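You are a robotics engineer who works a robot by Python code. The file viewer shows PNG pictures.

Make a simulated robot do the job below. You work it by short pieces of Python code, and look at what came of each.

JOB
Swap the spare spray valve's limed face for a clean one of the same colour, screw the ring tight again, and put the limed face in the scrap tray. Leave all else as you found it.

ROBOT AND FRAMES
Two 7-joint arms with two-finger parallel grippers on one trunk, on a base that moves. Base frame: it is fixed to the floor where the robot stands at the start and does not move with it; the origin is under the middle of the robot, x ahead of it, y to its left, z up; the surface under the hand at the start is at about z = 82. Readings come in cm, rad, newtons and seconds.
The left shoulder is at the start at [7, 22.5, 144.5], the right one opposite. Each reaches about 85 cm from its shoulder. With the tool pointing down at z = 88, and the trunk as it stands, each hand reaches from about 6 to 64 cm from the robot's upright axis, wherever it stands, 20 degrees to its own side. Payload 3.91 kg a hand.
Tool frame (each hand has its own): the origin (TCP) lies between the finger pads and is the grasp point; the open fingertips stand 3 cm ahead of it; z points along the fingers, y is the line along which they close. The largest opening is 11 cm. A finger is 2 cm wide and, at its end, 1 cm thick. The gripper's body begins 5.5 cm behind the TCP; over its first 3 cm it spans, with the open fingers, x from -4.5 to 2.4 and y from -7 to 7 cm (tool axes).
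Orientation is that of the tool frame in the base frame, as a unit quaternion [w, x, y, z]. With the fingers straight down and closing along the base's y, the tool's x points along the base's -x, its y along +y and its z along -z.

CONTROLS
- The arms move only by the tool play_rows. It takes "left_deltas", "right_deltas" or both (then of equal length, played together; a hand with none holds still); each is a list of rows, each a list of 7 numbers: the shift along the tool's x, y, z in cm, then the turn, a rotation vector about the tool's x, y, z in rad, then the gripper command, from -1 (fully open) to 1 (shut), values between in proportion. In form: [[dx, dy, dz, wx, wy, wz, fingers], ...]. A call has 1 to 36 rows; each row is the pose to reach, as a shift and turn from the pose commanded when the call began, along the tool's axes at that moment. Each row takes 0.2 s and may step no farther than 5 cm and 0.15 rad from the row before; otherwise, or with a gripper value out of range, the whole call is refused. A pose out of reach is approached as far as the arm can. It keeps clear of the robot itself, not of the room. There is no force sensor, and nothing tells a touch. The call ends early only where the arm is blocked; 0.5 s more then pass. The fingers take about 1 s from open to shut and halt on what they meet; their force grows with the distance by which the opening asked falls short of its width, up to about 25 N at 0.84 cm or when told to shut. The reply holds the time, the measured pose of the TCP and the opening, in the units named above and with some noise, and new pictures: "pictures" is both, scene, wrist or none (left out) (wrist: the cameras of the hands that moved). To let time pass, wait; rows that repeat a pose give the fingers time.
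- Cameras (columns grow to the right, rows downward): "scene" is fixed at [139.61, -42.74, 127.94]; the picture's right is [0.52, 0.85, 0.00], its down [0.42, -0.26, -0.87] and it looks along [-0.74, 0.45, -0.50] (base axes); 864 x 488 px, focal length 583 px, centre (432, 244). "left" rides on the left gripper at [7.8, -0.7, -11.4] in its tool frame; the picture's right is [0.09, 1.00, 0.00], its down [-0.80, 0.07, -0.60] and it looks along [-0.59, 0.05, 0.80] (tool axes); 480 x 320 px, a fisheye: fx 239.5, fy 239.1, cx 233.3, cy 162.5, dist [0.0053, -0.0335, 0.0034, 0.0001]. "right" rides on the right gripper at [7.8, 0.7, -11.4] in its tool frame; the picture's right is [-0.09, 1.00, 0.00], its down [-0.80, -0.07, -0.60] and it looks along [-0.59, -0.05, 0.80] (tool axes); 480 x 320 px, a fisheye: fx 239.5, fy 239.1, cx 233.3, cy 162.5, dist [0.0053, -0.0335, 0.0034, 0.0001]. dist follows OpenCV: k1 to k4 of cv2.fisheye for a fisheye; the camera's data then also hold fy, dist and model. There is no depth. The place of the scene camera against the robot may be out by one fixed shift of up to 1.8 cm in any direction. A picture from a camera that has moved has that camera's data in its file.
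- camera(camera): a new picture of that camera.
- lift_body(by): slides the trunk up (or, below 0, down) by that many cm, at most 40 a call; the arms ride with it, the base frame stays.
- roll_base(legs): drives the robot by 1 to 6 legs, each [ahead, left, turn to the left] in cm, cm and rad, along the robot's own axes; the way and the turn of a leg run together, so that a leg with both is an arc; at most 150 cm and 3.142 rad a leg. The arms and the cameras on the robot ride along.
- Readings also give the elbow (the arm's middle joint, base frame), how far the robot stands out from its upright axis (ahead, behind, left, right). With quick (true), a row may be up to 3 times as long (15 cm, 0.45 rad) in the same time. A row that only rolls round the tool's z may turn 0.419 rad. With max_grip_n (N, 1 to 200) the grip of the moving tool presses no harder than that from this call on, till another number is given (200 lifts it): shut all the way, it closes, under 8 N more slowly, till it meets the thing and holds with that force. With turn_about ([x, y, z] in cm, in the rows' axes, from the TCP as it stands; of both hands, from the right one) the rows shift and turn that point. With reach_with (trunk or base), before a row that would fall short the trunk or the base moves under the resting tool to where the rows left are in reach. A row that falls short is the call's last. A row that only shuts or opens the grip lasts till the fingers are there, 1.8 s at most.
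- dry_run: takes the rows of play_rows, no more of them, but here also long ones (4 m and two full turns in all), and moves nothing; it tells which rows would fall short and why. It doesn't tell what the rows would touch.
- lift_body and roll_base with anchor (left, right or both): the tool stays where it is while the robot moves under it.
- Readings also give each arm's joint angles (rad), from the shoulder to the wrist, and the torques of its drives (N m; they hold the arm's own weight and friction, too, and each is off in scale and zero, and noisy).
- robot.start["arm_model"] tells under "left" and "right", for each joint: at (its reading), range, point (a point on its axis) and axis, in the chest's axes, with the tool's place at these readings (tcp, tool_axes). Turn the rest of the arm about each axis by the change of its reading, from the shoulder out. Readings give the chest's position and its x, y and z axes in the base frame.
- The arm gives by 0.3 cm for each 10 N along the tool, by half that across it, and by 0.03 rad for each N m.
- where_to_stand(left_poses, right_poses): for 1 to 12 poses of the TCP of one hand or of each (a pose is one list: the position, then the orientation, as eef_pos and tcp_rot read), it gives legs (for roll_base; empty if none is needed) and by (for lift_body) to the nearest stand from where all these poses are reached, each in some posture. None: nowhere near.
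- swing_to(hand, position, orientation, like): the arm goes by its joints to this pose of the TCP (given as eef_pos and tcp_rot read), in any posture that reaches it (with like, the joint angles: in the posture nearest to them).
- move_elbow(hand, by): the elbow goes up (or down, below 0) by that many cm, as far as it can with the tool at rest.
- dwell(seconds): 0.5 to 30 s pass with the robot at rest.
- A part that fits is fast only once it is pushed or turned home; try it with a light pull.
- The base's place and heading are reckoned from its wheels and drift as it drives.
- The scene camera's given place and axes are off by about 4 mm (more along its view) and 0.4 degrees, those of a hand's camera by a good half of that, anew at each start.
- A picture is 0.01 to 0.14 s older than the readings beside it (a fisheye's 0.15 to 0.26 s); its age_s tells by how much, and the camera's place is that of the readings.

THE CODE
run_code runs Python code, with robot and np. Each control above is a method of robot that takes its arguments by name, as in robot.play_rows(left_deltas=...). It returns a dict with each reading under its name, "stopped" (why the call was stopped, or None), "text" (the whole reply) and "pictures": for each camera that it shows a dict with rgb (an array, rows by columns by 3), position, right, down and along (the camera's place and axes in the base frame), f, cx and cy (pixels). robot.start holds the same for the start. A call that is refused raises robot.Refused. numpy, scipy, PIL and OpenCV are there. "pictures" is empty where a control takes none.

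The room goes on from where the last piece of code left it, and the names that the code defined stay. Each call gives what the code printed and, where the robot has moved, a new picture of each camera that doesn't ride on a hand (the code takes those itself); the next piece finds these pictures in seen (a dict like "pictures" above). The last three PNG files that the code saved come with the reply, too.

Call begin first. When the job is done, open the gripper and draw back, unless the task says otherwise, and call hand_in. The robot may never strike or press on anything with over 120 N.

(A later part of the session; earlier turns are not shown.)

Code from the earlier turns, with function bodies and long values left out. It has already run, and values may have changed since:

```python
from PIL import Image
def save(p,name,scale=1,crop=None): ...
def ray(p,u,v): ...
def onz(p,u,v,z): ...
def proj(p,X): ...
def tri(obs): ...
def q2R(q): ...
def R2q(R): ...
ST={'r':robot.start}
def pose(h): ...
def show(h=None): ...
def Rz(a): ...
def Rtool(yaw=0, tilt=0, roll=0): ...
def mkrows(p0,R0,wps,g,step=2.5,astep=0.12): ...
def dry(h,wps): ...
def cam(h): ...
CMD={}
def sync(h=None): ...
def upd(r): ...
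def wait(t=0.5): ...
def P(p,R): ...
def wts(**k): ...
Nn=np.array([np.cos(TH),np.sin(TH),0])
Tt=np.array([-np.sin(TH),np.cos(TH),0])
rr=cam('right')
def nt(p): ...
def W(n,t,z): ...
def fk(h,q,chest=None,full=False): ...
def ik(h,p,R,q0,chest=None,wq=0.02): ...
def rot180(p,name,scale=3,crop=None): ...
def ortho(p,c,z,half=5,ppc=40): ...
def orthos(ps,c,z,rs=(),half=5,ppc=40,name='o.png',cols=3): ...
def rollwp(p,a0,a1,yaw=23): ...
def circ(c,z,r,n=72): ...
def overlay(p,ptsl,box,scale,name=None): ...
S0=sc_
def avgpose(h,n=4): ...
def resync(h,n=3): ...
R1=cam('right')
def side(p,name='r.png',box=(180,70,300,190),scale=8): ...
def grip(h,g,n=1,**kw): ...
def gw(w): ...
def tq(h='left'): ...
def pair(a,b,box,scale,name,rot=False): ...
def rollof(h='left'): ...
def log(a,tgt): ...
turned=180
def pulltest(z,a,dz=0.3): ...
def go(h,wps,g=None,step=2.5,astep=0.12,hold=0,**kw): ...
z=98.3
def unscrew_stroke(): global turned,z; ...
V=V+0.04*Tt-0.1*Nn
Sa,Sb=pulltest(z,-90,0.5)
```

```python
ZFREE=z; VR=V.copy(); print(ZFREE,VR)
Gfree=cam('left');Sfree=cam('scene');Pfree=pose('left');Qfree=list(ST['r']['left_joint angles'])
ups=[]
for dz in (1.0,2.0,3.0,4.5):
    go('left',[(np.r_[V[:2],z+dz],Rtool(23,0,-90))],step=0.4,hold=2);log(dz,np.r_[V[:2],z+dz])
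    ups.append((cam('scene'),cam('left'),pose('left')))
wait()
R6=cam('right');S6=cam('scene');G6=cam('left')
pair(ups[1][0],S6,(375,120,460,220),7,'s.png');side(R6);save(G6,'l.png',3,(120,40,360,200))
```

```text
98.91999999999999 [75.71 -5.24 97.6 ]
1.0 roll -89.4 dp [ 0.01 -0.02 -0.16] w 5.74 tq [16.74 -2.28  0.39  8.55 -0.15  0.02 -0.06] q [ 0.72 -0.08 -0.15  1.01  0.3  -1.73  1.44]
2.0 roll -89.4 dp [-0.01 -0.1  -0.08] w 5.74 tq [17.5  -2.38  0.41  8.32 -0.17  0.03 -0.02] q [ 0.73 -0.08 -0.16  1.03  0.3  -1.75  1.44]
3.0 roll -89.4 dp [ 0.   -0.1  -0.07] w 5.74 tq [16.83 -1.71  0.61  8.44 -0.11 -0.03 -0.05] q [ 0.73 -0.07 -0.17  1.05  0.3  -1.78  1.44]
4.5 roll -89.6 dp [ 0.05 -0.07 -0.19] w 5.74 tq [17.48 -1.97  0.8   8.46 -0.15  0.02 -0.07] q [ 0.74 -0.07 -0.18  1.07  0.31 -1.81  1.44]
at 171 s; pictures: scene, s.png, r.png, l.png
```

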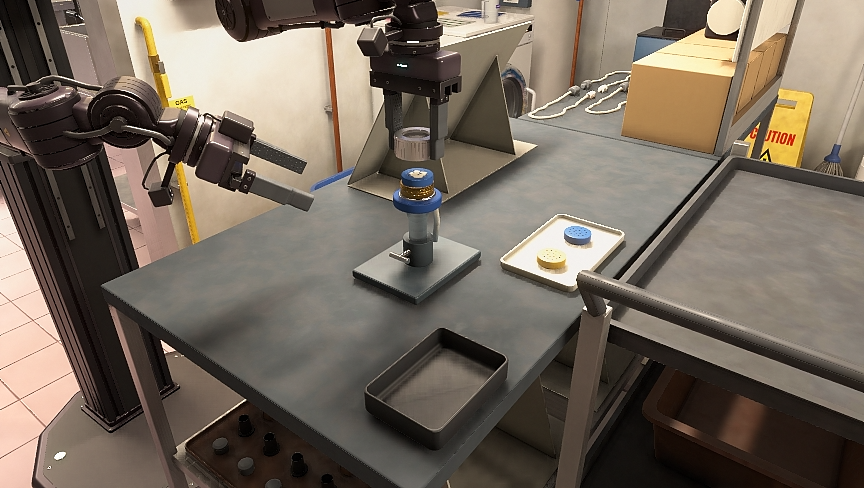

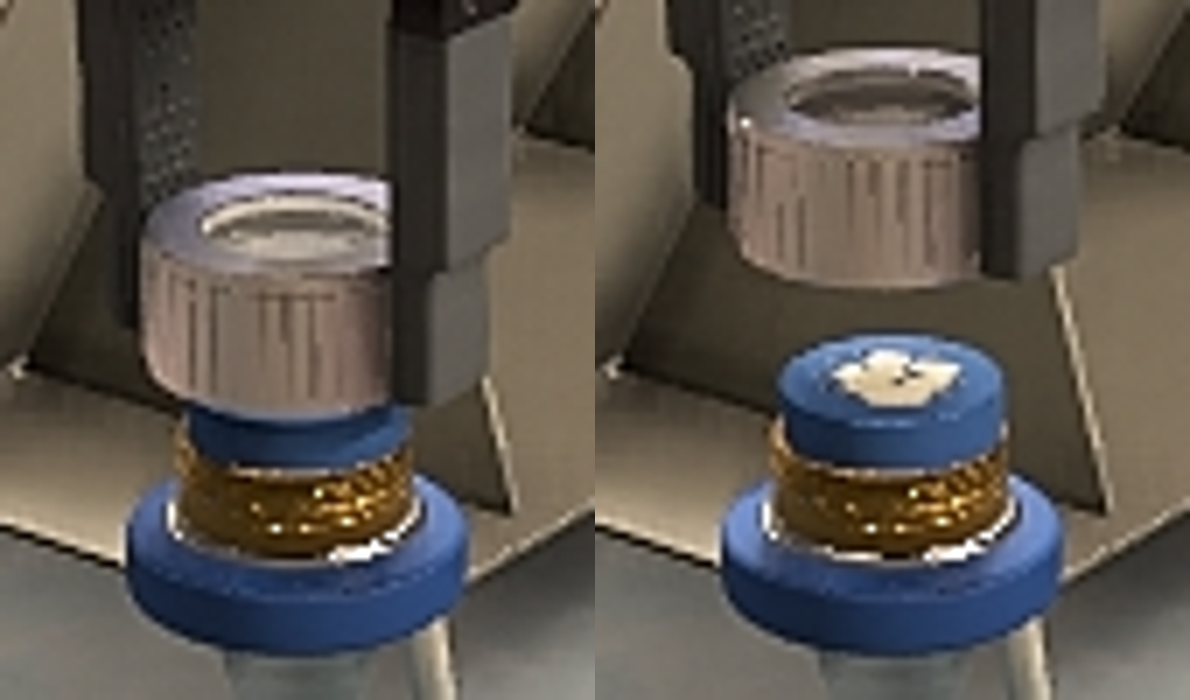

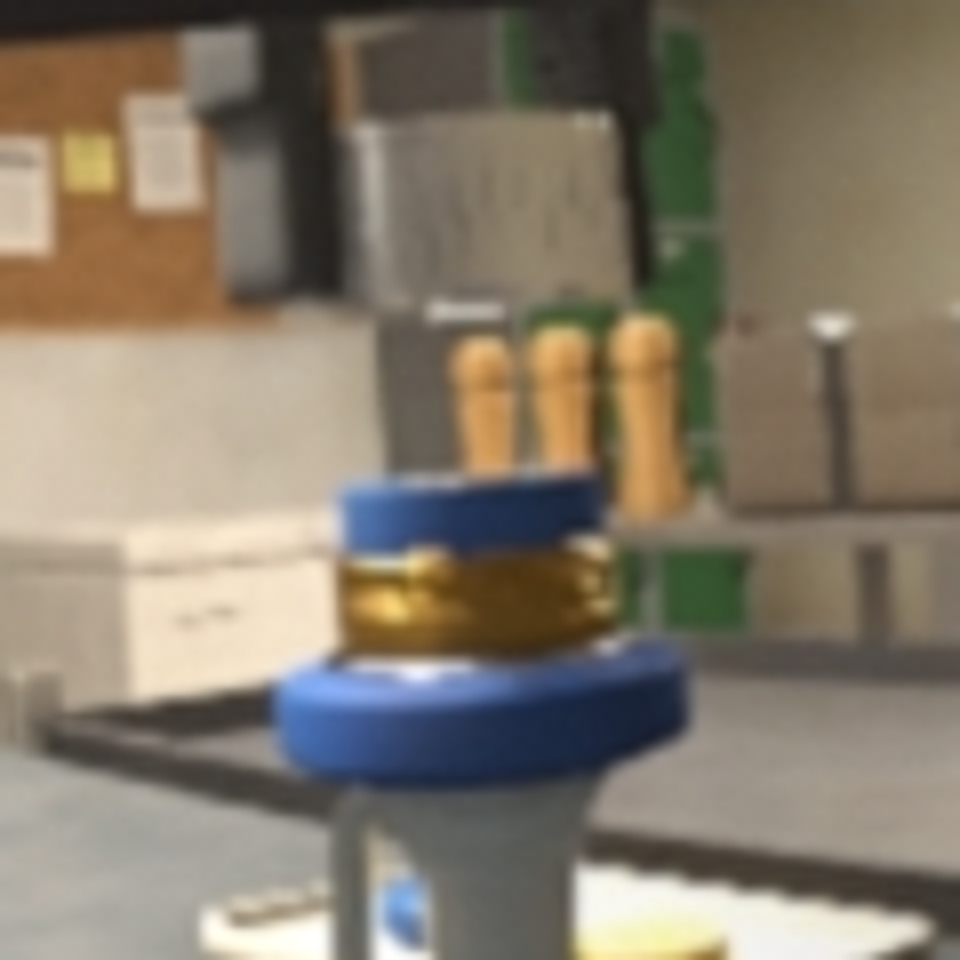

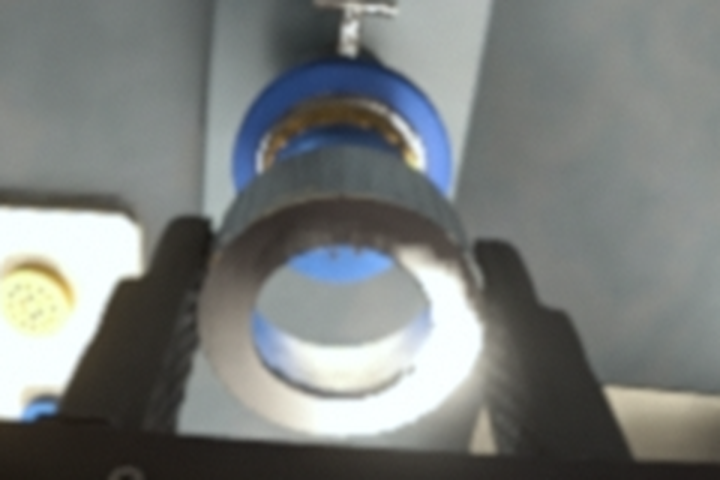

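```python
OFFS=V-onz(S0,416.8,170.5,97.6);print('scene offset',OFFS)
BLUE=onz(S0,577.5,231.5,84.0)+OFFS;SCR=(onz(S0,366,388,86)+onz(S0,508,361,86))/2+OFFS
print(nt(BLUE),nt(SCR),nt(V))
def chest_at(n,t,hd,z):
    C=Rz(np.radians(hd));return (W(n,t,z)+C@np.array([0.9,0,0]),C)
qr=robot.start['right_joint angles']
for (n,t,hd) in ((4.5,-35,83),(4.5,-35,93),(4.5,-30,83),(4.5,-28,93),(4.5,-30,73)):
    print('stand',n,t,hd)
    for name,p,zs,yaw in (('valve',np.r_[V[:2],99.2],(144,136),23),('valve',np.r_[V[:2],105],(144,),23),('scrap',np.r_[SCR[:2],86],(122,115),5),('blue',np.r_[BLUE[:2],85.6],(122,115),45)):
        for zc in zs:
            ch=chest_at(n,t,hd,zc);q0=np.array(qr);q0[:4]=[0.6,0.6,0,1.0]
            q,e=ik('right',p,Rtool(yaw),q0,ch)
            print('  ',name,zc,q,round(e,2),'elbow',nt(fk('right',q,ch,True)[2][3]))
wts(right_poses=[P(np.r_[V[:2],99.2],Rtool(23)),P(np.r_[SCR[:2],86],Rtool(5)),P(np.r_[BLUE[:2],85.6],Rtool(45))]);
```

```text
scene offset [-0.4   1.13  0.  ]
[ 83.43 -13.46  84.  ] [ 85.64 -54.77  86.  ] [ 67.64 -34.41  97.6 ]
stand 4.5 -35 83
   valve 144 [ 0.03  0.09  0.85  1.65  0.21 -1.74 -0.01] 0.0 elbow [ 32.34 -39.82 114.33]
   valve 136 [ 0.03  0.16  0.82  1.81  0.24 -1.96 -0.01] 0.0 elbow [ 34.28 -40.96 106.72]
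   valve 144 [ 0.02  0.14  0.83  1.77  0.24 -1.9  -0.01] 0.0 elbow [ 33.6  -40.72 114.57]
   scrap 122 [ 0.3   0.81  1.15  0.81  0.14 -1.66 -0.06] 0.0 elbow [ 50.9  -45.43 103.74]
   scrap 115 [ 0.31  0.85  1.11  0.94  0.16 -1.83 -0.07] 0.0 elbow [ 51.53 -45.93  97.75]
   blue 122 [ 0.85  0.48  0.39  0.64 -0.01 -1.58  0.07] 0.0 elbow [ 50.86 -28.84 106.16]
   blue 115 [ 0.87  0.49  0.37  0.8   0.02 -1.76  0.04] 0.0 elbow [ 51.11 -28.65  99.66]
stand 4.5 -35 93
   valve 144 [-0.01  0.07  1.13  1.68  0.19 -1.74 -0.1 ] 0.0 elbow [ 31.97 -36.21 114.22]
   valve 136 [-0.02  0.14  1.11  1.84  0.21 -1.96 -0.09] 0.0 elbow [ 33.79 -37.35 106.55]
   valve 144 [-0.02  0.11  1.11  1.8   0.22 -1.9  -0.1 ] 0.0 elbow [ 33.13 -37.13 114.42]
   scrap 122 [ 0.05  0.89  1.49  0.74  0.15 -1.63 -0.14] 0.0 elbow [ 51.62 -43.02 104.72]
   scrap 115 [ 0.03  0.92  1.48  0.88  0.17 -1.81 -0.14] 0.0 elbow [ 52.08 -43.51  98.59]
   blue 122 [ 0.63  0.58  0.64  0.84  0.02 -1.66 -0.02] 0.0 elbow [ 49.97 -26.83 103.24]
   blue 115 [ 0.66  0.61  0.61  0.96  0.06 -1.83 -0.05] 0.0 elbow [ 50.69 -26.6   97.21]
stand 4.5 -30 83
   valve 144 [ 0.01  0.07  0.99  1.66  0.16 -1.74 -0.1 ] 0.0 elbow [ 31.89 -35.25 114.27]
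   valve 136 [ 0.01  0.15  0.97  1.83  0.19 -1.96 -0.1 ] 0.0 elbow [ 33.67 -36.38 106.62]
   valve 144 [ 0.01  0.12  0.97  1.79  0.19 -1.9  -0.11] 0.0 elbow [ 33.02 -36.12 114.48]
   scrap 122 [ 0.26  0.91  1.24  0.67  0.11 -1.61 -0.11] 0.0 elbow [ 51.71 -42.68 105.75]
   scrap 115 [ 0.26  0.93  1.21  0.82  0.14 -1.78 -0.13] 0.0 elbow [ 52.07 -43.01  99.46]
   blue 122 [ 0.7   0.49  0.5   0.83 -0.01 -1.66 -0.01] 0.0 elbow [ 49.77 -26.32 103.36]
   blue 115 [ 0.74  0.51  0.47  0.96  0.03 -1.83 -0.04] 0.0 elbow [ 50.44 -26.04  97.31]
stand 4.5 -28 93
   valve 144 [-0.01  0.07  1.33  1.67  0.12 -1.74 -0.23] 0.0 elbow [ 32.17 -29.62 114.26]
   valve 136 [-0.02  0.14  1.31  1.83  0.15 -1.96 -0.23] 0.0 elbow [ 33.78 -30.72 106.58]
   valve 144 [-0.02  0.11  1.32  1.79  0.15 -1.9  -0.24] 0.0 elbow [ 33.17 -30.47 114.45]
   scrap 122 [-0.13  1.08  1.72  0.42  0.09 -1.5  -0.19] 0.0 elbow [ 53.27 -39.65 109.67]
   scrap 115 [-0.13  1.06  1.69  0.63  0.15 -1.7  -0.24] 0.0 elbow [ 53.12 -39.58 102.33]
   blue 122 [ 0.47  0.57  0.81  1.    0.01 -1.73 -0.12] 0.0 elbow [ 48.83 -22.92 100.91]
   blue 115 [ 0.51  0.61  0.77  1.12  0.04 -1.89 -0.15] 0.0 elbow [ 49.91 -22.73  95.08]
stand 4.5 -30 73
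   valve 144 [ 0.07  0.1   0.72  1.61  0.17 -1.73 -0.02] 0.0 elbow [ 32.11 -38.61 114.49]
   valve 136 [ 0.08  0.17  0.68  1.77  0.22 -1.95 -0.02] 0.0 elbow [ 33.96 -39.7  106.92]
   valve 144 [ 0.07  0.15  0.69  1.73  0.21 -1.89 -0.03] 0.0 elbow [ 33.3  -39.43 114.75]
   scrap 122 [ 0.51  0.81  0.9   0.68  0.07 -1.61 -0.01] 0.0 elbow [ 50.93 -45.09 105.63]
   scrap 115 [ 0.53  0.84  0.87  0.83  0.11 -1.78 -0.05] 0.0 elbow [ 51.34 -45.32  99.36]
   blue 122 [ 0.94  0.38  0.26  0.56 -0.04 -1.55  0.07] 0.0 elbow [ 50.61 -28.13 107.35]
   blue 115 [ 0.95  0.38  0.26  0.74 -0.01 -1.74  0.04] 0.0 elbow [ 50.68 -27.98 100.56]
{'legs': [[0.0, 7.5, 0.0], [0.0, 0.0, 1.571]], 'by': -30.0} legs: [[0.0, 7.5, 0.0], [0.0, 0.0, 1.571]]
by: -30.0
at 171 s; pictures: scene
```

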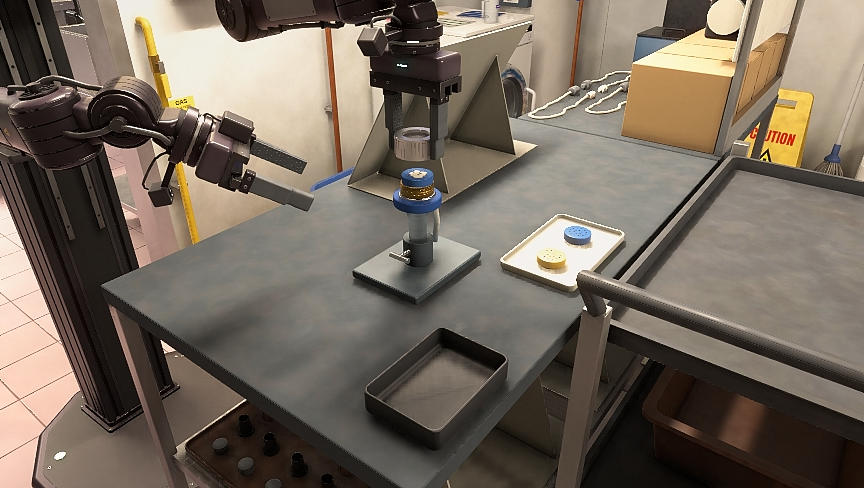

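```python
print('shelf leg',nt(onz(rr,130/2,196/2,0)),nt(onz(rr,90/2,228/2,25)))
print('wall foot?',nt(onz(R1,1300/3,650/3,0)) )
wl=[(np.r_[V[:2],105],Rtool(23,0,-90)),(W(55,-33,105),Rtool(23,15,-60)),(W(40,-30,104),Rtool(23,22,0))]
print(dry('left',wl))
wr=[(W(50,-60,102),Rtool(45,50)),(W(40,-80,103),Rtool(0,35)),(W(24,-95,103),Rtool(-47,25))]
print(dry('right',wr))
```

```text
shelf leg [  58.31 -165.83    0.  ] [  57.03 -160.42   25.  ]
wall foot? [  82.18 -341.84    0.  ]
every row is in reach
every row is in reach
at 171 s; pictures: scene
```

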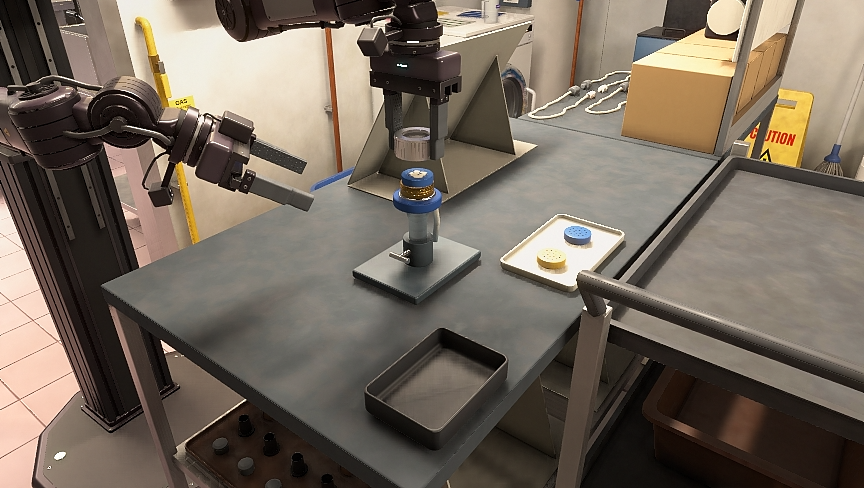

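```python
BASE0=list(ST['r']['robot x, y, heading']);CHEST0=list(ST['r']['chest position'])
go('right',wr,step=3,astep=0.12);show('right')
go('left',wl,step=2,astep=0.1);show('left');wait()
Sold=cam('scene');L7=cam('left');save(L7,'l.png',2);save(Sold,'s.png',10,(380,150,460,230))
print(ST['r']['stands out'])
```

```text
right p [ 59.2  -78.2  102.84] z [ 0.28 -0.31 -0.91] y [0.73 0.68 0.  ] w 11.0 q [-0.79  0.16  0.33  2.49  1.2  -1.52 -0.07] elb [22.09, -75.41, 114.27]
base [22.32, -44.88, 0.398] chest [23.18, -44.9, 136.45] t 176.5
left p [ 48.47 -11.9  103.81] z [ 0.34  0.15 -0.93] y [-0.39  0.92  0.  ] w 5.74 q [-0.45 -0.04  0.02  2.44 -0.34 -1.61  0.29] elb [10.67, -26.85, 108.54]
base [22.32, -44.88, 0.398] chest [22.95, -44.88, 136.33] t 181.4
[38.5, 26.5, 28.2, 49.1]
at 182 s; pictures: scene, l.png, s.png
```

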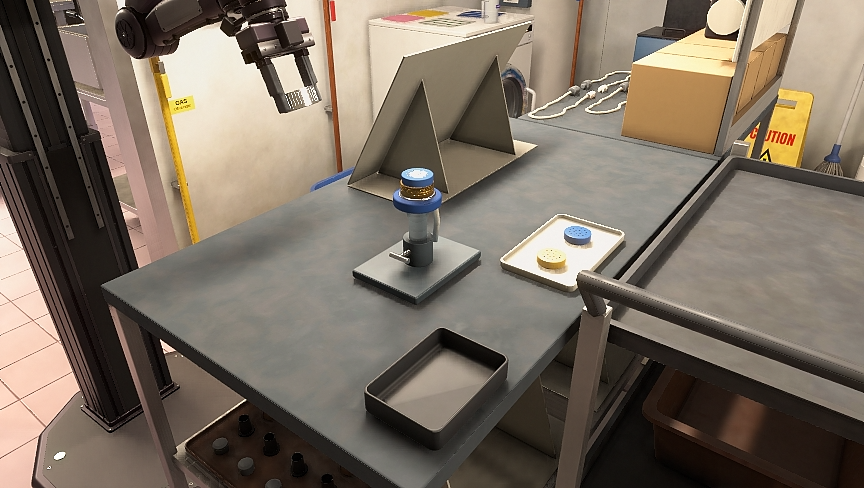

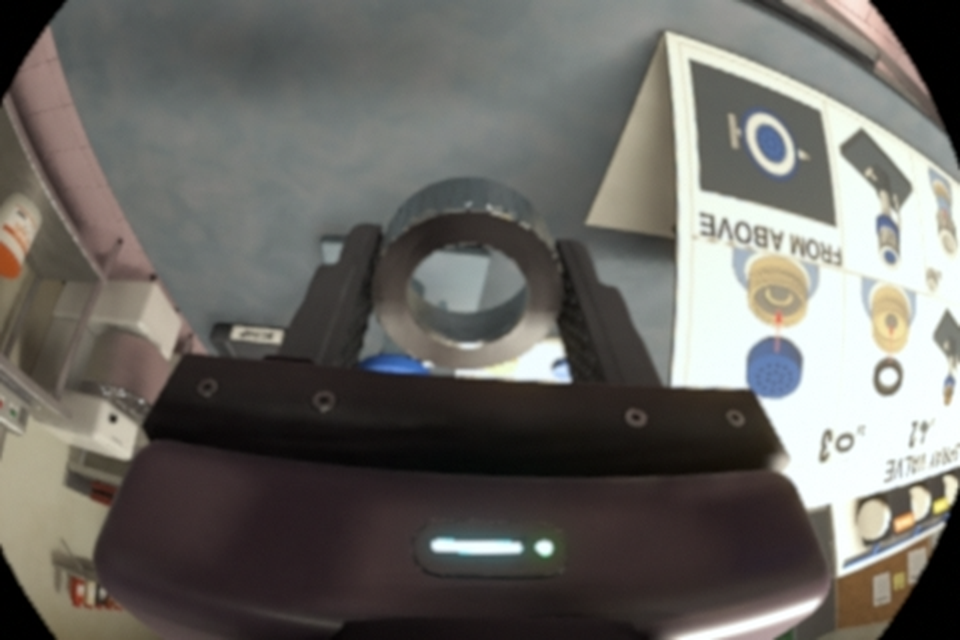

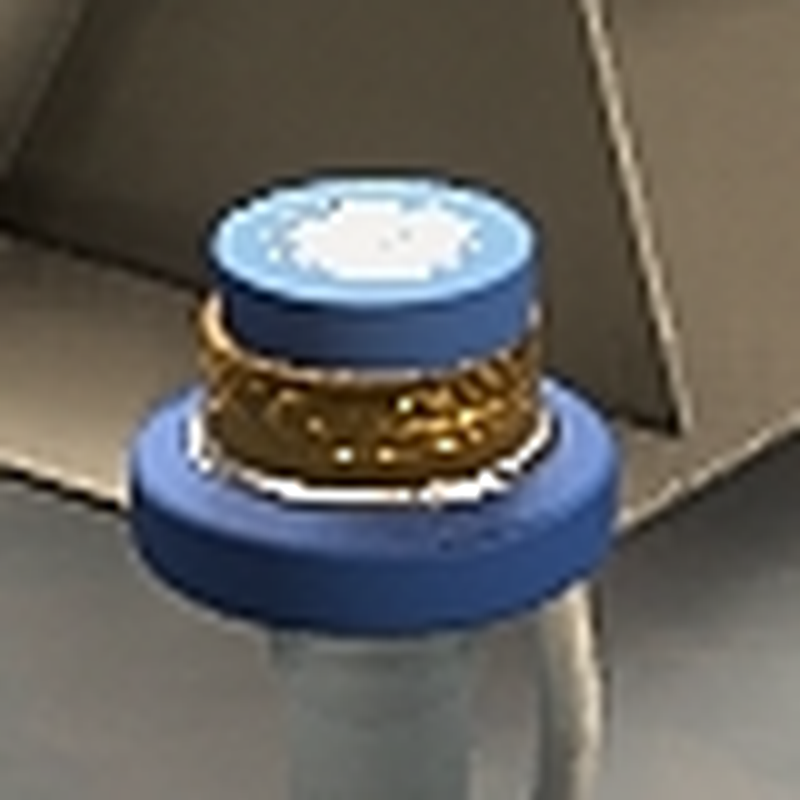

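```python
r=upd(robot.roll_base(legs=[[-2.5,0,0],[0,0,float(np.radians(70))],[12.1,1.75,0]]))
sync();show();print(nt(np.r_[r['robot x, y, heading'][:2],0]),r['stands out'])
print(nt(pose('right')[0]),nt(pose('left')[0]))
r=upd(robot.lift_body(by=6));sync();show()
wr=[(W(58,-40,107),Rtool(23,20)),(W(67.6,-34.4,104.5),Rtool(23,0))]
print(dry('right',wr))
```

```text
left p [ -4.61   1.37 103.54] z [-0.02  0.38 -0.93] y [-1.   -0.05 -0.  ] w 5.74 q [-0.45 -0.06  0.03  2.44 -0.34 -1.6   0.27] elb [-2.5, -39.5, 108.45]
right p [ 61.49 -10.68 102.65] z [ 0.39  0.17 -0.91] y [-0.4   0.92 -0.  ] w 11.0 q [-0.79  0.17  0.33  2.48  1.19 -1.52 -0.06] elb [46.71, -44.82, 114.35]
base [18.11, -34.12, 1.632] chest [17.99, -33.61, 136.36] t 187.2
[  3.34 -38.48   0.  ] [38.7, 26.5, 28.3, 49.0]
[ 52.43 -33.86 102.65] [ -3.71   3.06 103.54]
left p [ -4.58   1.12 109.45] z [-0.02  0.38 -0.93] y [-1.   -0.05 -0.  ] w 5.74 q [-0.45 -0.06  0.03  2.44 -0.34 -1.6   0.27] elb [-2.21, -39.64, 114.69]
right p [ 61.47 -10.8  108.55] z [ 0.39  0.17 -0.91] y [-0.4   0.92 -0.  ] w 11.0 q [-0.79  0.17  0.33  2.48  1.19 -1.52 -0.06] elb [46.76, -44.93, 120.31]
base [18.1, -34.12, 1.632] chest [18.01, -33.85, 142.52] t 188.5
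right hand would fall short: row 3, 4 (row 3: the arm would meet the robot's body; short by 5.3 cm and 0.157 rad; another posture of the arm reaches the last pose; with reach_with the robot looks for a place from which the rows are in reach)
at 188 s; pictures: scene
```

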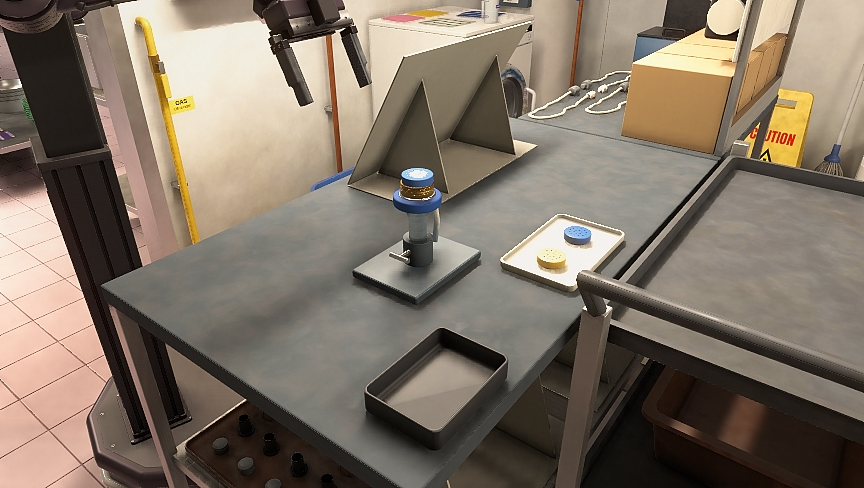

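```python
for yaw in (60,75,90,-30,-45):
    wr=[(W(58,-36,107),Rtool(23,20,-(yaw-23)*0.7)),(W(67.6,-34.4,104),Rtool(yaw,0)),(W(67.6,-34.4,99.2),Rtool(yaw,0))]
    print(yaw,dry('right',wr)[:200])
```

```text
60 every row is in reach
75 every row is in reach
90 every row is in reach
-30 every row is in reach
-45 every row is in reach
at 188 s; pictures: scene
```

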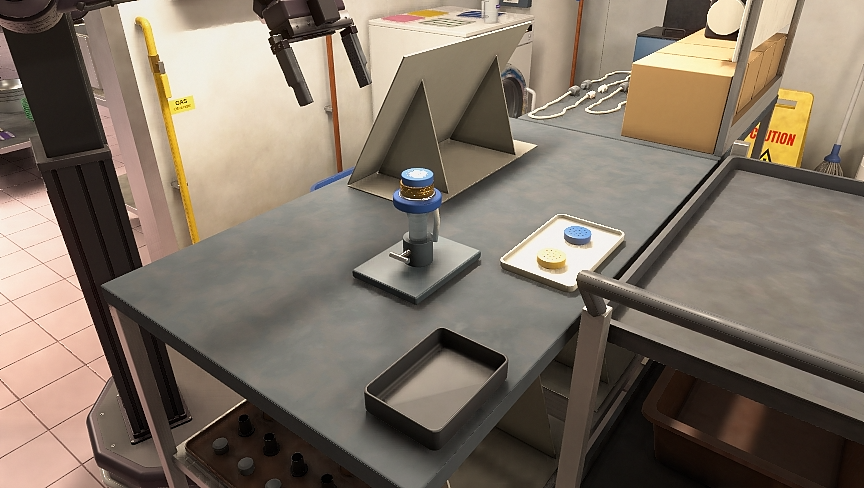

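```python
yaw=60
go('right',[(W(58,-36,107),Rtool(23,20,-(yaw-23)*0.7)),(W(67.6,-34.4,103),Rtool(yaw,0))],step=2,astep=0.1);wait();show('right')
C=[cam('right')];print(pose('right')[0]-CMD['right'][0])
for yaw in (150,):
    wp=[(W(67.6,-34.4,103),Rtool(yaw,0))]
    t=dry('right',wp);print(t)
    if 'fall short' not in t:
        go('right',wp,astep=0.15);wait();show('right');C.append(cam('right'));print(pose('right')[0]-CMD['right'][0])
orthos(C,V,97.2,rs=(2.15,),half=5,ppc=50);save(C[0],'r.png',3)
```

```text
right p [ 75.88  -5.27 103.01] z [-0. -0. -1.] y [-0.87  0.5   0.  ] w 11.0 q [-0.1   0.29  0.83  1.69  0.81 -1.94 -1.03] elb [50.19, -26.32, 114.17]
base [18.11, -34.12, 1.632] chest [18.06, -33.72, 142.48] t 191.8
[ 0.21 -0.02  0.01]
every row is in reach
right p [ 75.6   -5.26 103.13] z [-0.  0. -1.] y [-0.5  -0.86 -0.  ] w 11.0 q [ 0.01  0.15  1.03  1.75  0.24 -1.89 -2.25] elb [46.07, -24.09, 113.01]
base [18.11, -34.12, 1.632] chest [18.03, -33.74, 142.46] t 195.5
[-0.07 -0.01  0.13]
at 196 s; pictures: scene, o.png, r.png
```

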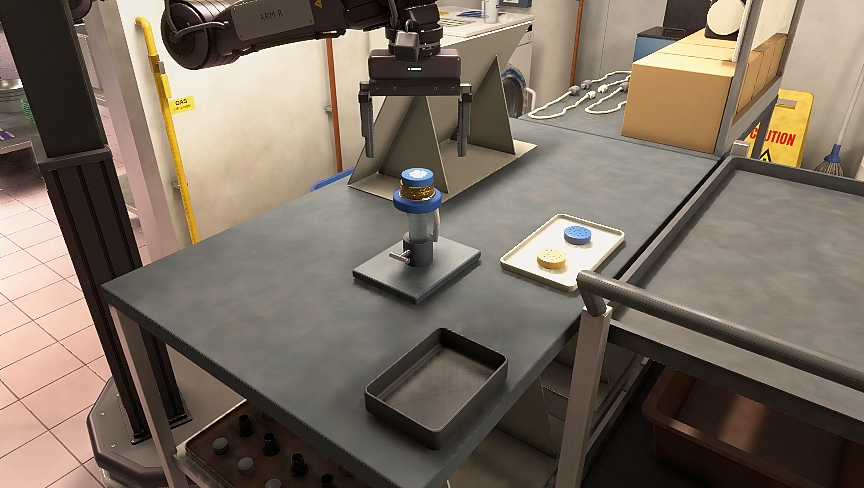

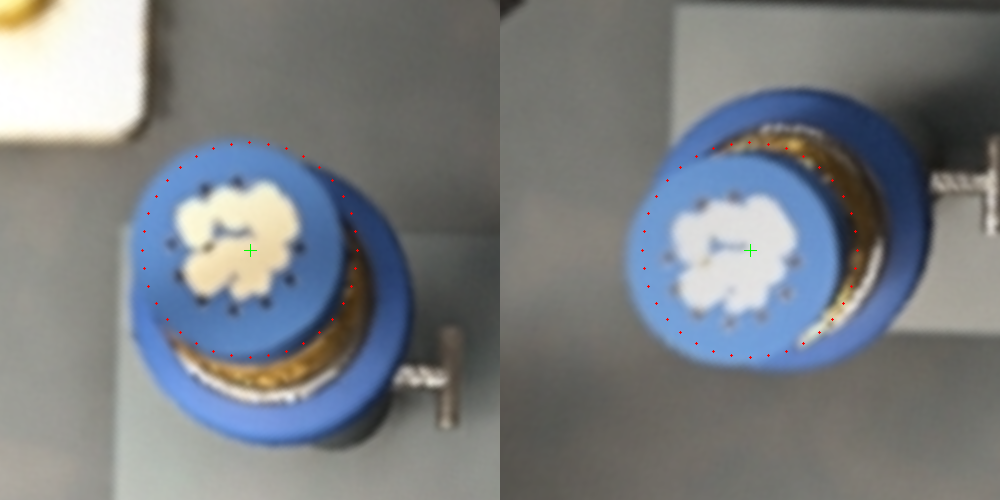

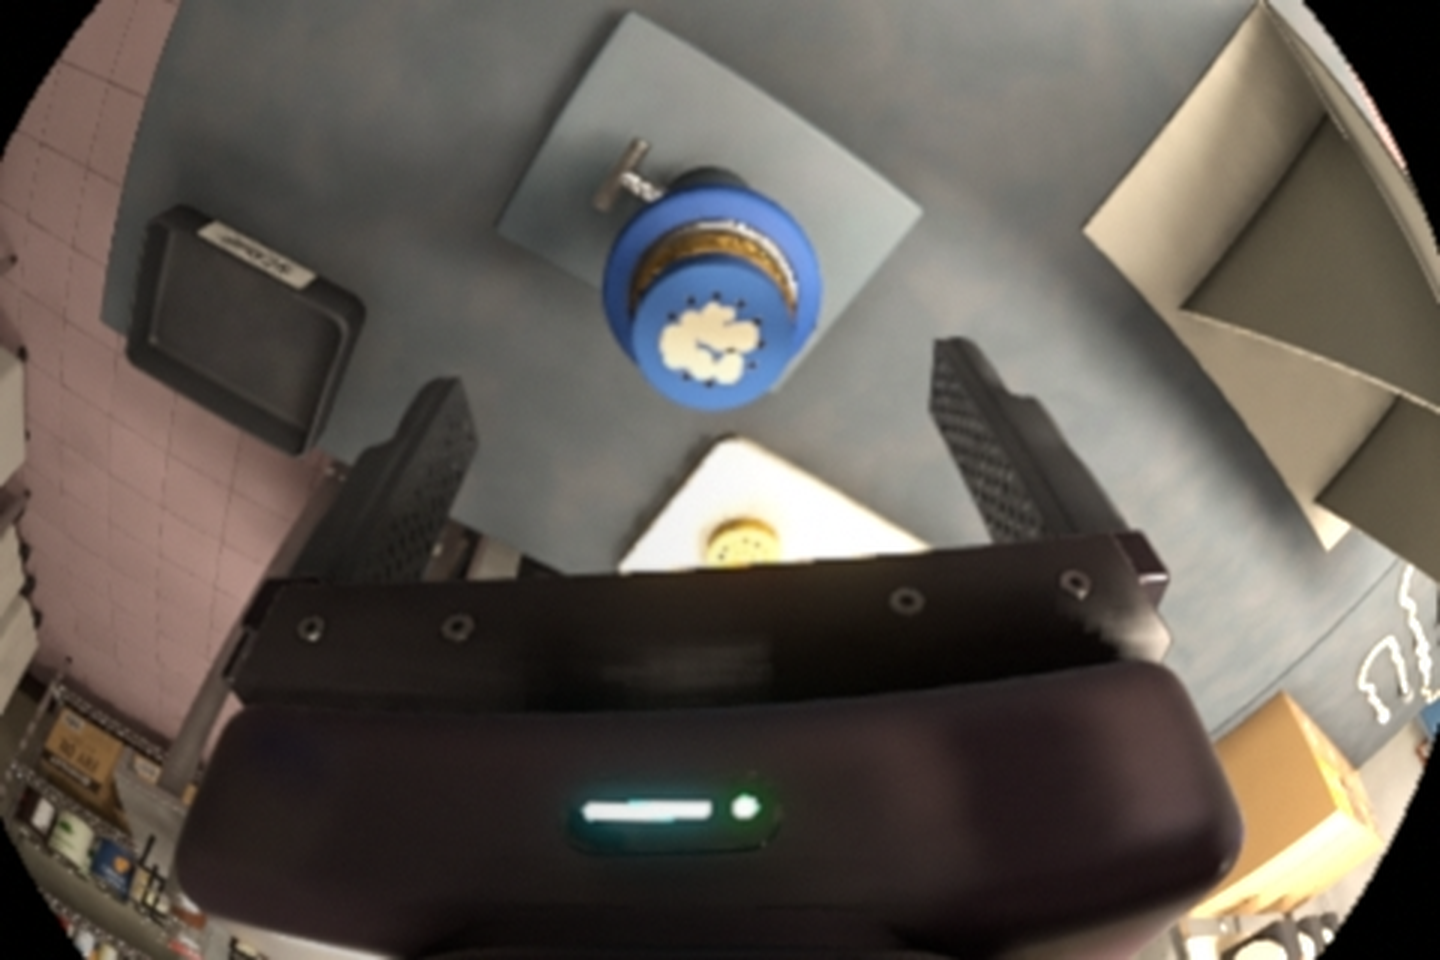

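```python
from scipy.ndimage import map_coordinates
from scipy.optimize import minimize
def samp(p,X):
    uv=proj(p,X);im=p['rgb'].astype(float)
    return np.stack([map_coordinates(im[...,k],[uv[:,1],uv[:,0]],order=1,mode='nearest') for k in range(3)],1)
def fitcirc(p,c,z,r,fixr=False,d=0.08,rng=0.5):
    def sc(x):
        rr_=r if fixr else x[2]
        a=samp(p,circ(x[:2],z,rr_-d,120));b=samp(p,circ(x[:2],z,rr_+d,120))
        return -np.sqrt(np.linalg.norm(a-b,axis=1)+4).mean()
    best=min(([c[0]+i,c[1]+j,r] for i in np.arange(-rng,rng+.01,0.1) for j in np.arange(-rng,rng+.01,0.1)),key=sc)
    o=minimize(sc,best,method='Nelder-Mead',options=dict(initial_simplex=np.vstack([best,np.array(best)+np.eye(3)*0.06]),xatol=1e-3,fatol=1e-4))
    return o.x,-o.fun
for c_ in C: print(fitcirc(c_,V,97.2,2.15))
F=V+0.3*Tt-0.05*Nn
go('right',[(np.r_[F[:2],102],Rtool(60))],astep=0.15,g=gw(7.0))
go('right',[(np.r_[F[:2],99.6],Rtool(60))],step=0.6,hold=1);wait();show('right');print(pose('right')[0]-CMD['right'][0])
C2=cam('right');S7=cam('scene')
print(fitcirc(C2,F,97.2,2.15),F)
orthos([C2],F,97.2,rs=(2.15,),half=6,ppc=60);save(S7,'s.png',10,(370,140,470,230))
```

```text
(array([75.61, -4.97,  2.13]), np.float64(7.668631959005808))
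(array([75.39, -4.99,  2.11]), np.float64(8.615833907144063))
right p [75.56 -4.93 99.72] z [-0. -0. -1.] y [-0.87  0.5   0.  ] w 7.02 q [-0.05  0.24  0.85  1.61  0.82 -1.84 -1.07] elb [48.45, -25.24, 113.71]
base [18.11, -34.12, 1.632] chest [18.04, -33.74, 142.49] t 200.3
[0.02 0.06 0.12]
(array([75.33, -5.2 ,  2.11]), np.float64(7.557988611556855)) [75.54 -4.99 97.6 ]
at 200 s; pictures: scene, o.png, s.png
```

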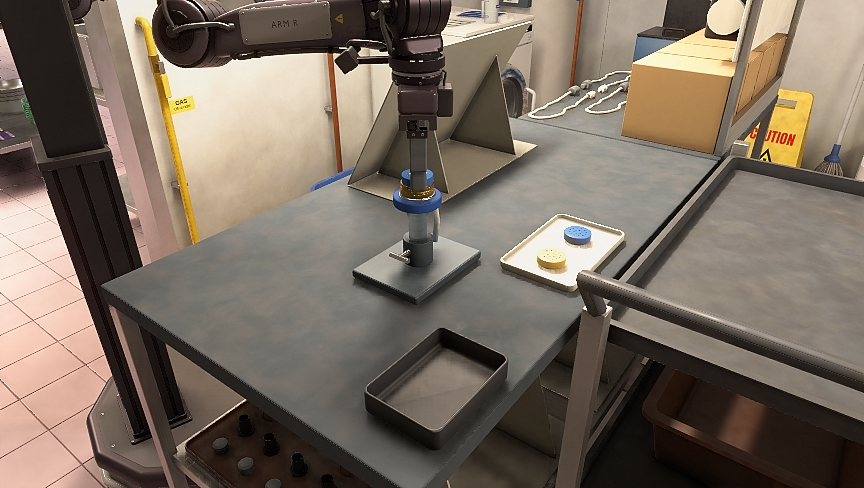

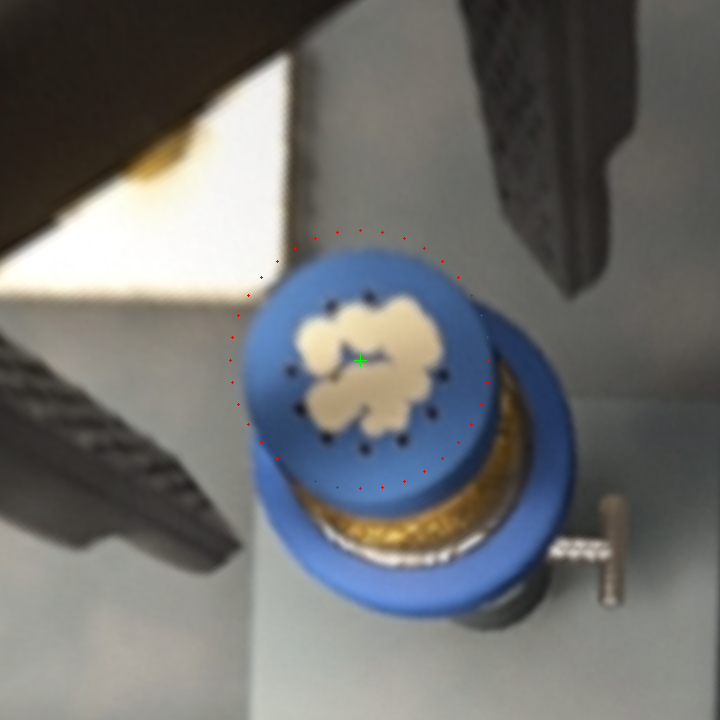

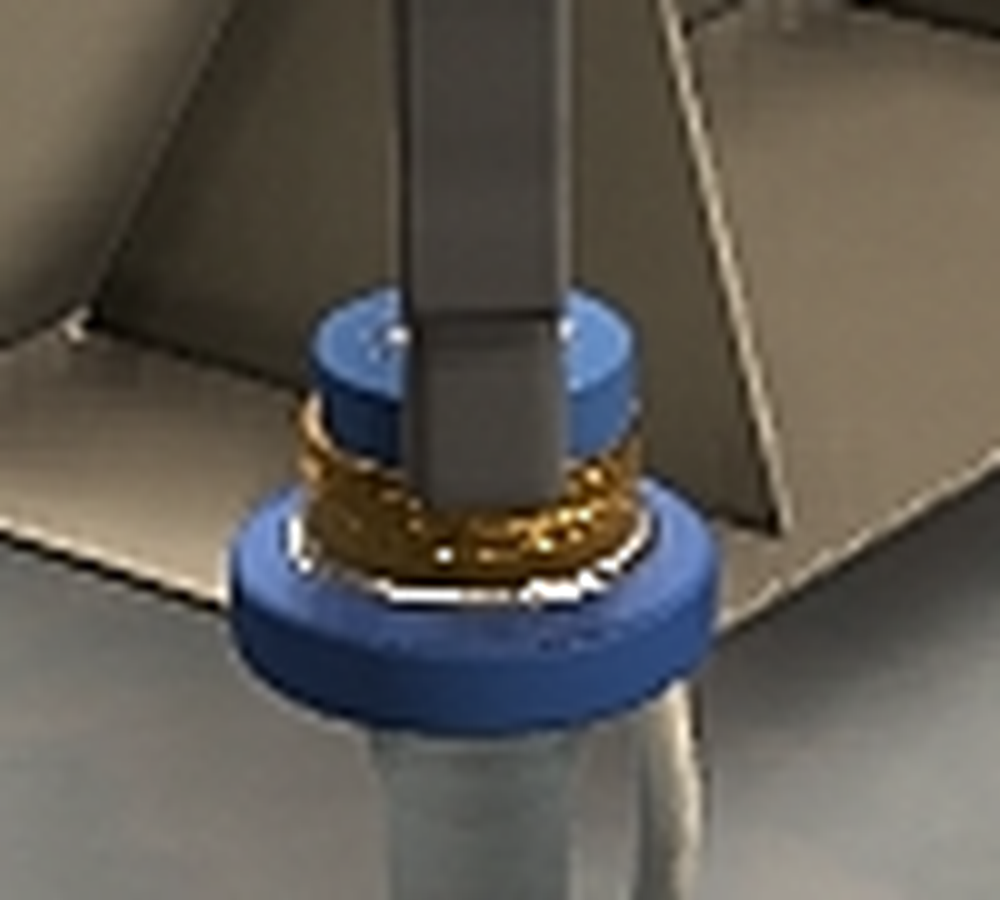

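```python
ex=Rtool(60)[:,0];ey=Rtool(60)[:,1]
F=F+0.15*ex
ZG=99.4
go('right',[(np.r_[F[:2],ZG],Rtool(60))],hold=2);wait();print(pose('right')[0]-CMD['right'][0],tq('right'))
Cref_open=cam('right');Sref_open=cam('scene')
grip('right',1,n=2,max_grip_n=15);wait();show('right');print(pose('right')[0]-CMD['right'][0],tq('right'))
Cref=cam('right');Sref=cam('scene');Pref=pose('right');Qref=list(ST['r']['right_joint angles'])
go('right',[(np.r_[F[:2],ZG+0.7],Rtool(60))],step=0.2,hold=2);print(pose('right')[0]-CMD['right'][0],tq('right'))
Cup1=cam('right');Sup1=cam('scene')
go('right',[(np.r_[F[:2],ZG+2.0],Rtool(60))],step=0.3,hold=2);print(pose('right')[0]-CMD['right'][0],tq('right'));wait()
Cup2=cam('right');Sup2=cam('scene');show('right')
def multi(ps,box,scale,name,rot=False):
    ims=[Image.fromarray(x['rgb']).crop(box) for x in ps]
    if rot: ims=[i.rotate(180) for i in ims]
    Image.fromarray(np.hstack([np.array(i.resize((i.width*scale,i.height*scale),Image.BICUBIC)) for i in ims])).save(name)
multi([Sref,Sup1,Sup2],(388,140,448,220),8,'s.png')
multi([Cref,Cup1,Cup2],(180,60,300,190),4,'r.png')
```

```text
[ 0.01 -0.03  0.25] [ 2.81  9.88  1.8  11.57  0.07 -0.17 -0.1 ]
right p [75.45 -5.18 99.63] z [-0. -0. -1.] y [-0.87  0.5   0.  ] w 4.2 q [-0.05  0.23  0.85  1.61  0.82 -1.84 -1.08] elb [48.42, -25.42, 113.61]
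base [18.1, -34.12, 1.632] chest [18.01, -33.75, 142.49] t 203.9
[-0.02 -0.06  0.23] [ 2.91 10.38  2.07 11.51  0.1   0.17 -0.12]
[0.1  0.11 0.19] [ 2.67  9.4   2.14 11.46  0.05 -0.13 -0.12]
[0.   0.09 0.04] [ 2.84 10.63  2.31 11.3   0.   -0.2  -0.03]
right p [ 75.47  -5.04 101.45] z [-0. -0. -1.] y [-0.87  0.5   0.  ] w 4.2 q [-0.09  0.27  0.82  1.65  0.85 -1.9  -1.07] elb [49.68, -26.3, 114.02]
base [18.11, -34.12, 1.632] chest [18.05, -33.74, 142.51] t 207.2
at 207 s; pictures: scene, s.png, r.png
```

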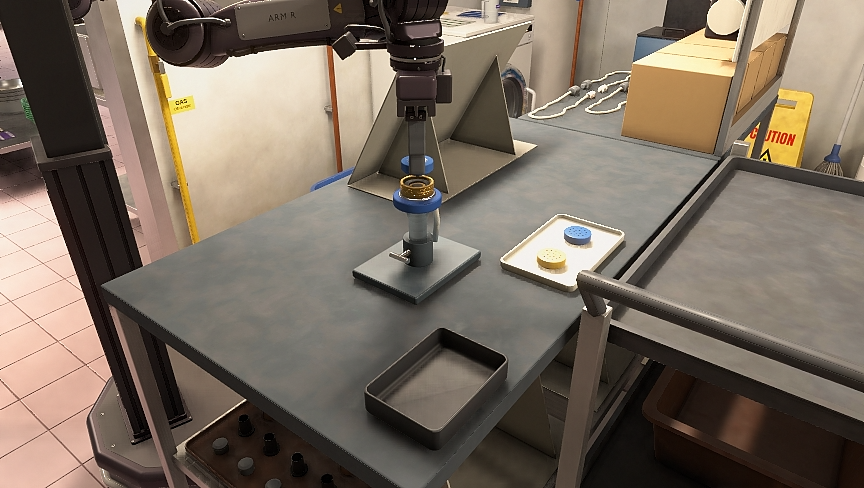

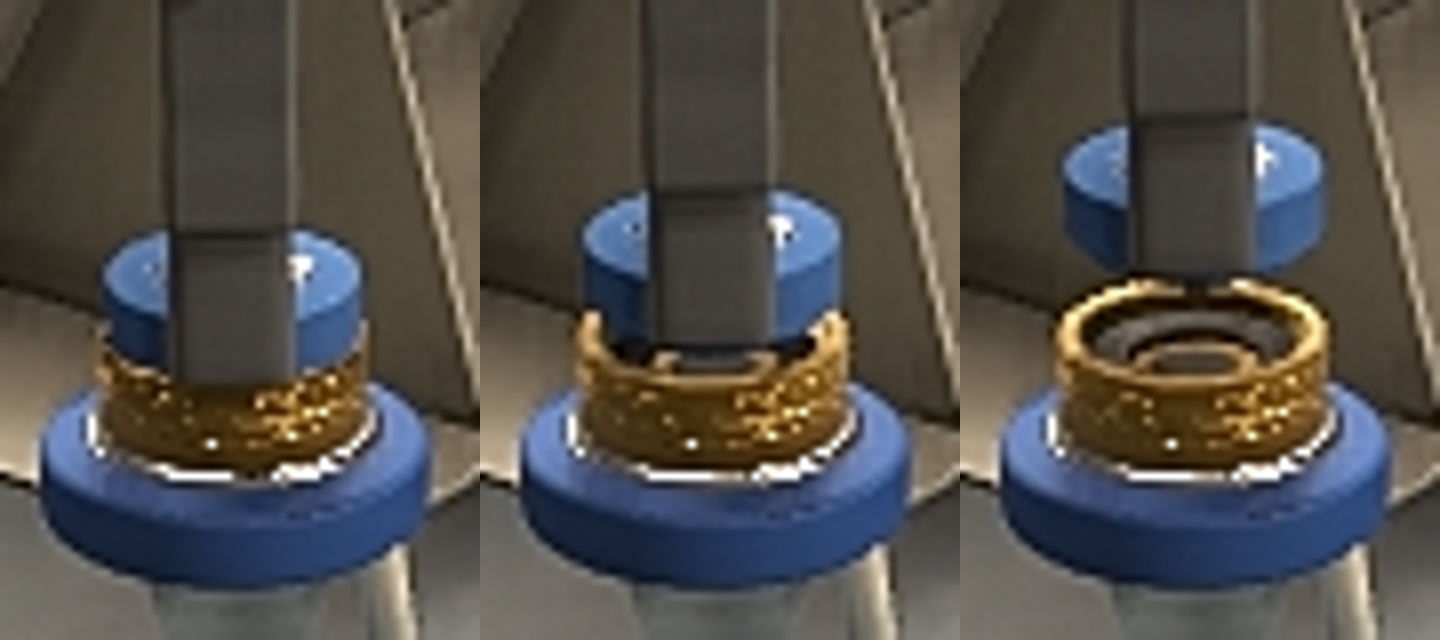

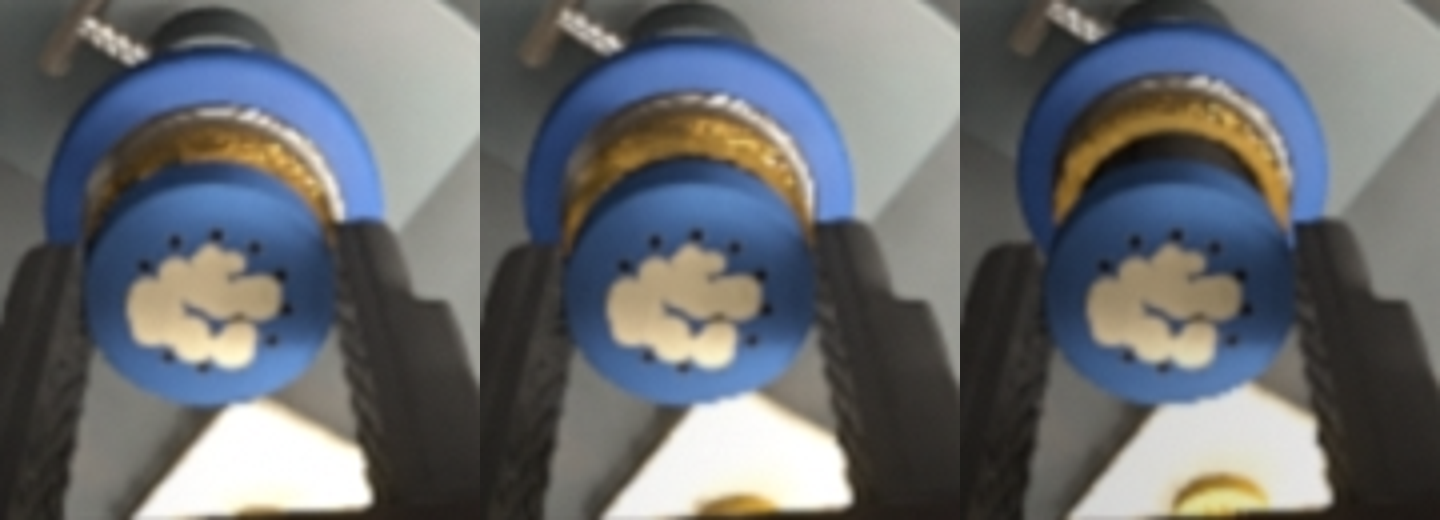

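```python
wr=[(np.r_[F[:2],102.5],Rtool(60)),(W(72.5,-31,102.5),Rtool(60))]
print(dry('right',wr))
go('right',wr,step=1.5);wait();H0=cam('right');SH0=cam('scene')
save(H0,'r.png',8,(180,10,300,130));save(SH0,'s.png',12,(385,160,455,225))
wr=[(W(78,-45,102.5),Rtool(50)),(np.r_[SCR[:2],102.5],Rtool(30))]
print(dry('right',wr))
```

```text
every row is in reach
every row is in reach
at 209 s; pictures: scene, r.png, s.png
```

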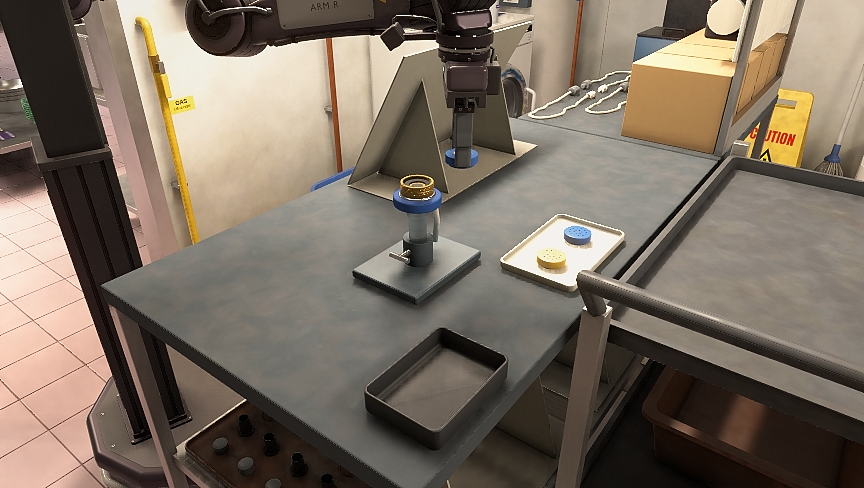

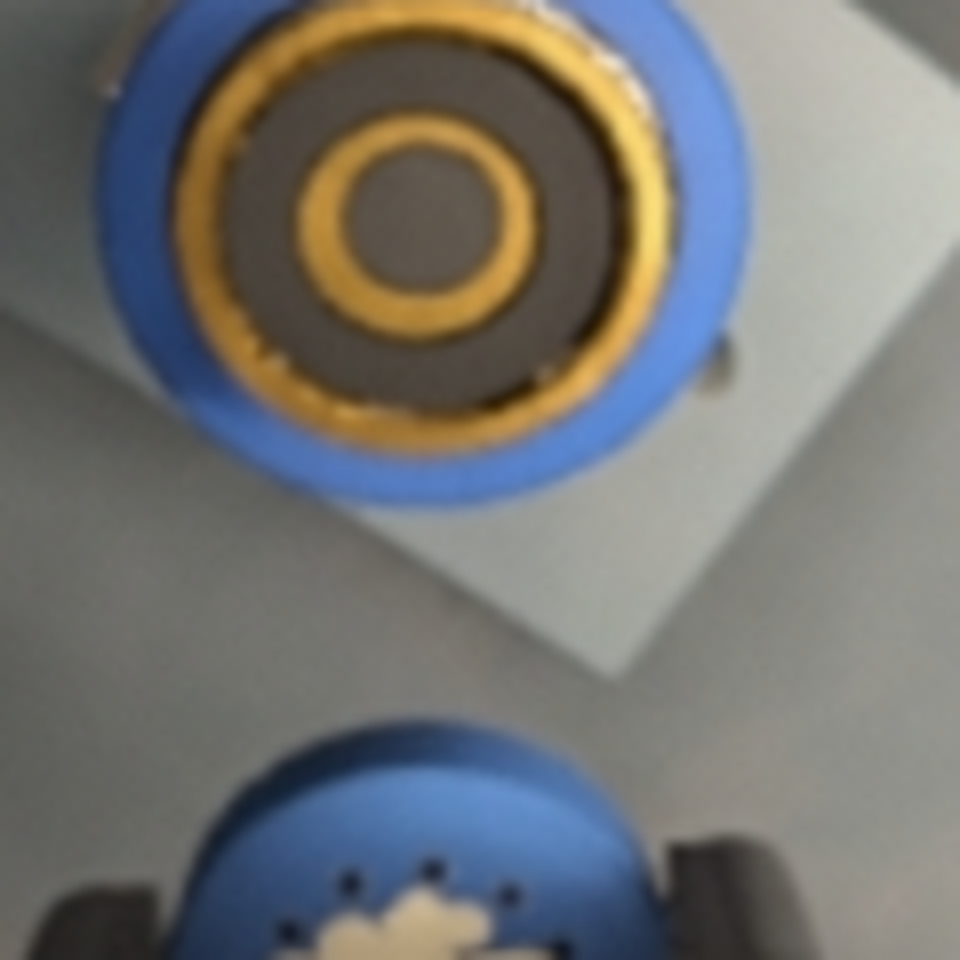

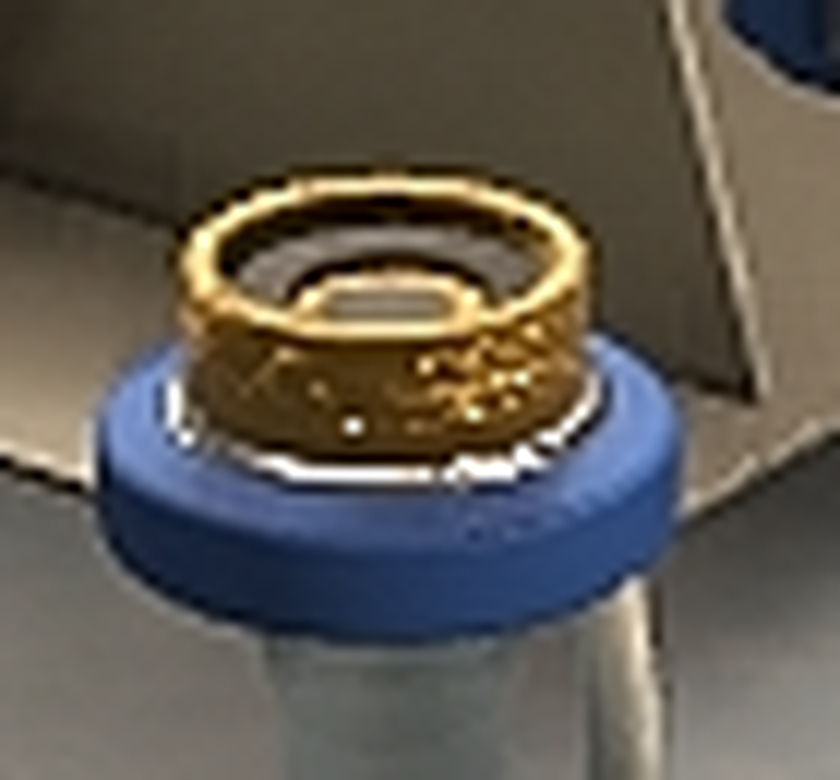

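```python
go('right',wr,step=2);wait();show('right')
T0=cam('right');save(T0,'r.png',3)
orthos([T0],SCR,85.5,half=12,ppc=30)
```

```text
right p [100.45 -16.94 102.51] z [ 0. -0. -1.] y [-0.5   0.87 -0.  ] w 4.2 q [ 0.26  0.97  1.35  0.47  0.59 -1.44 -0.92] elb [65.69, -19.75, 127.62]
base [18.11, -34.12, 1.632] chest [18.37, -33.8, 142.54] t 213.2
at 213 s; pictures: scene, r.png, o.png
```

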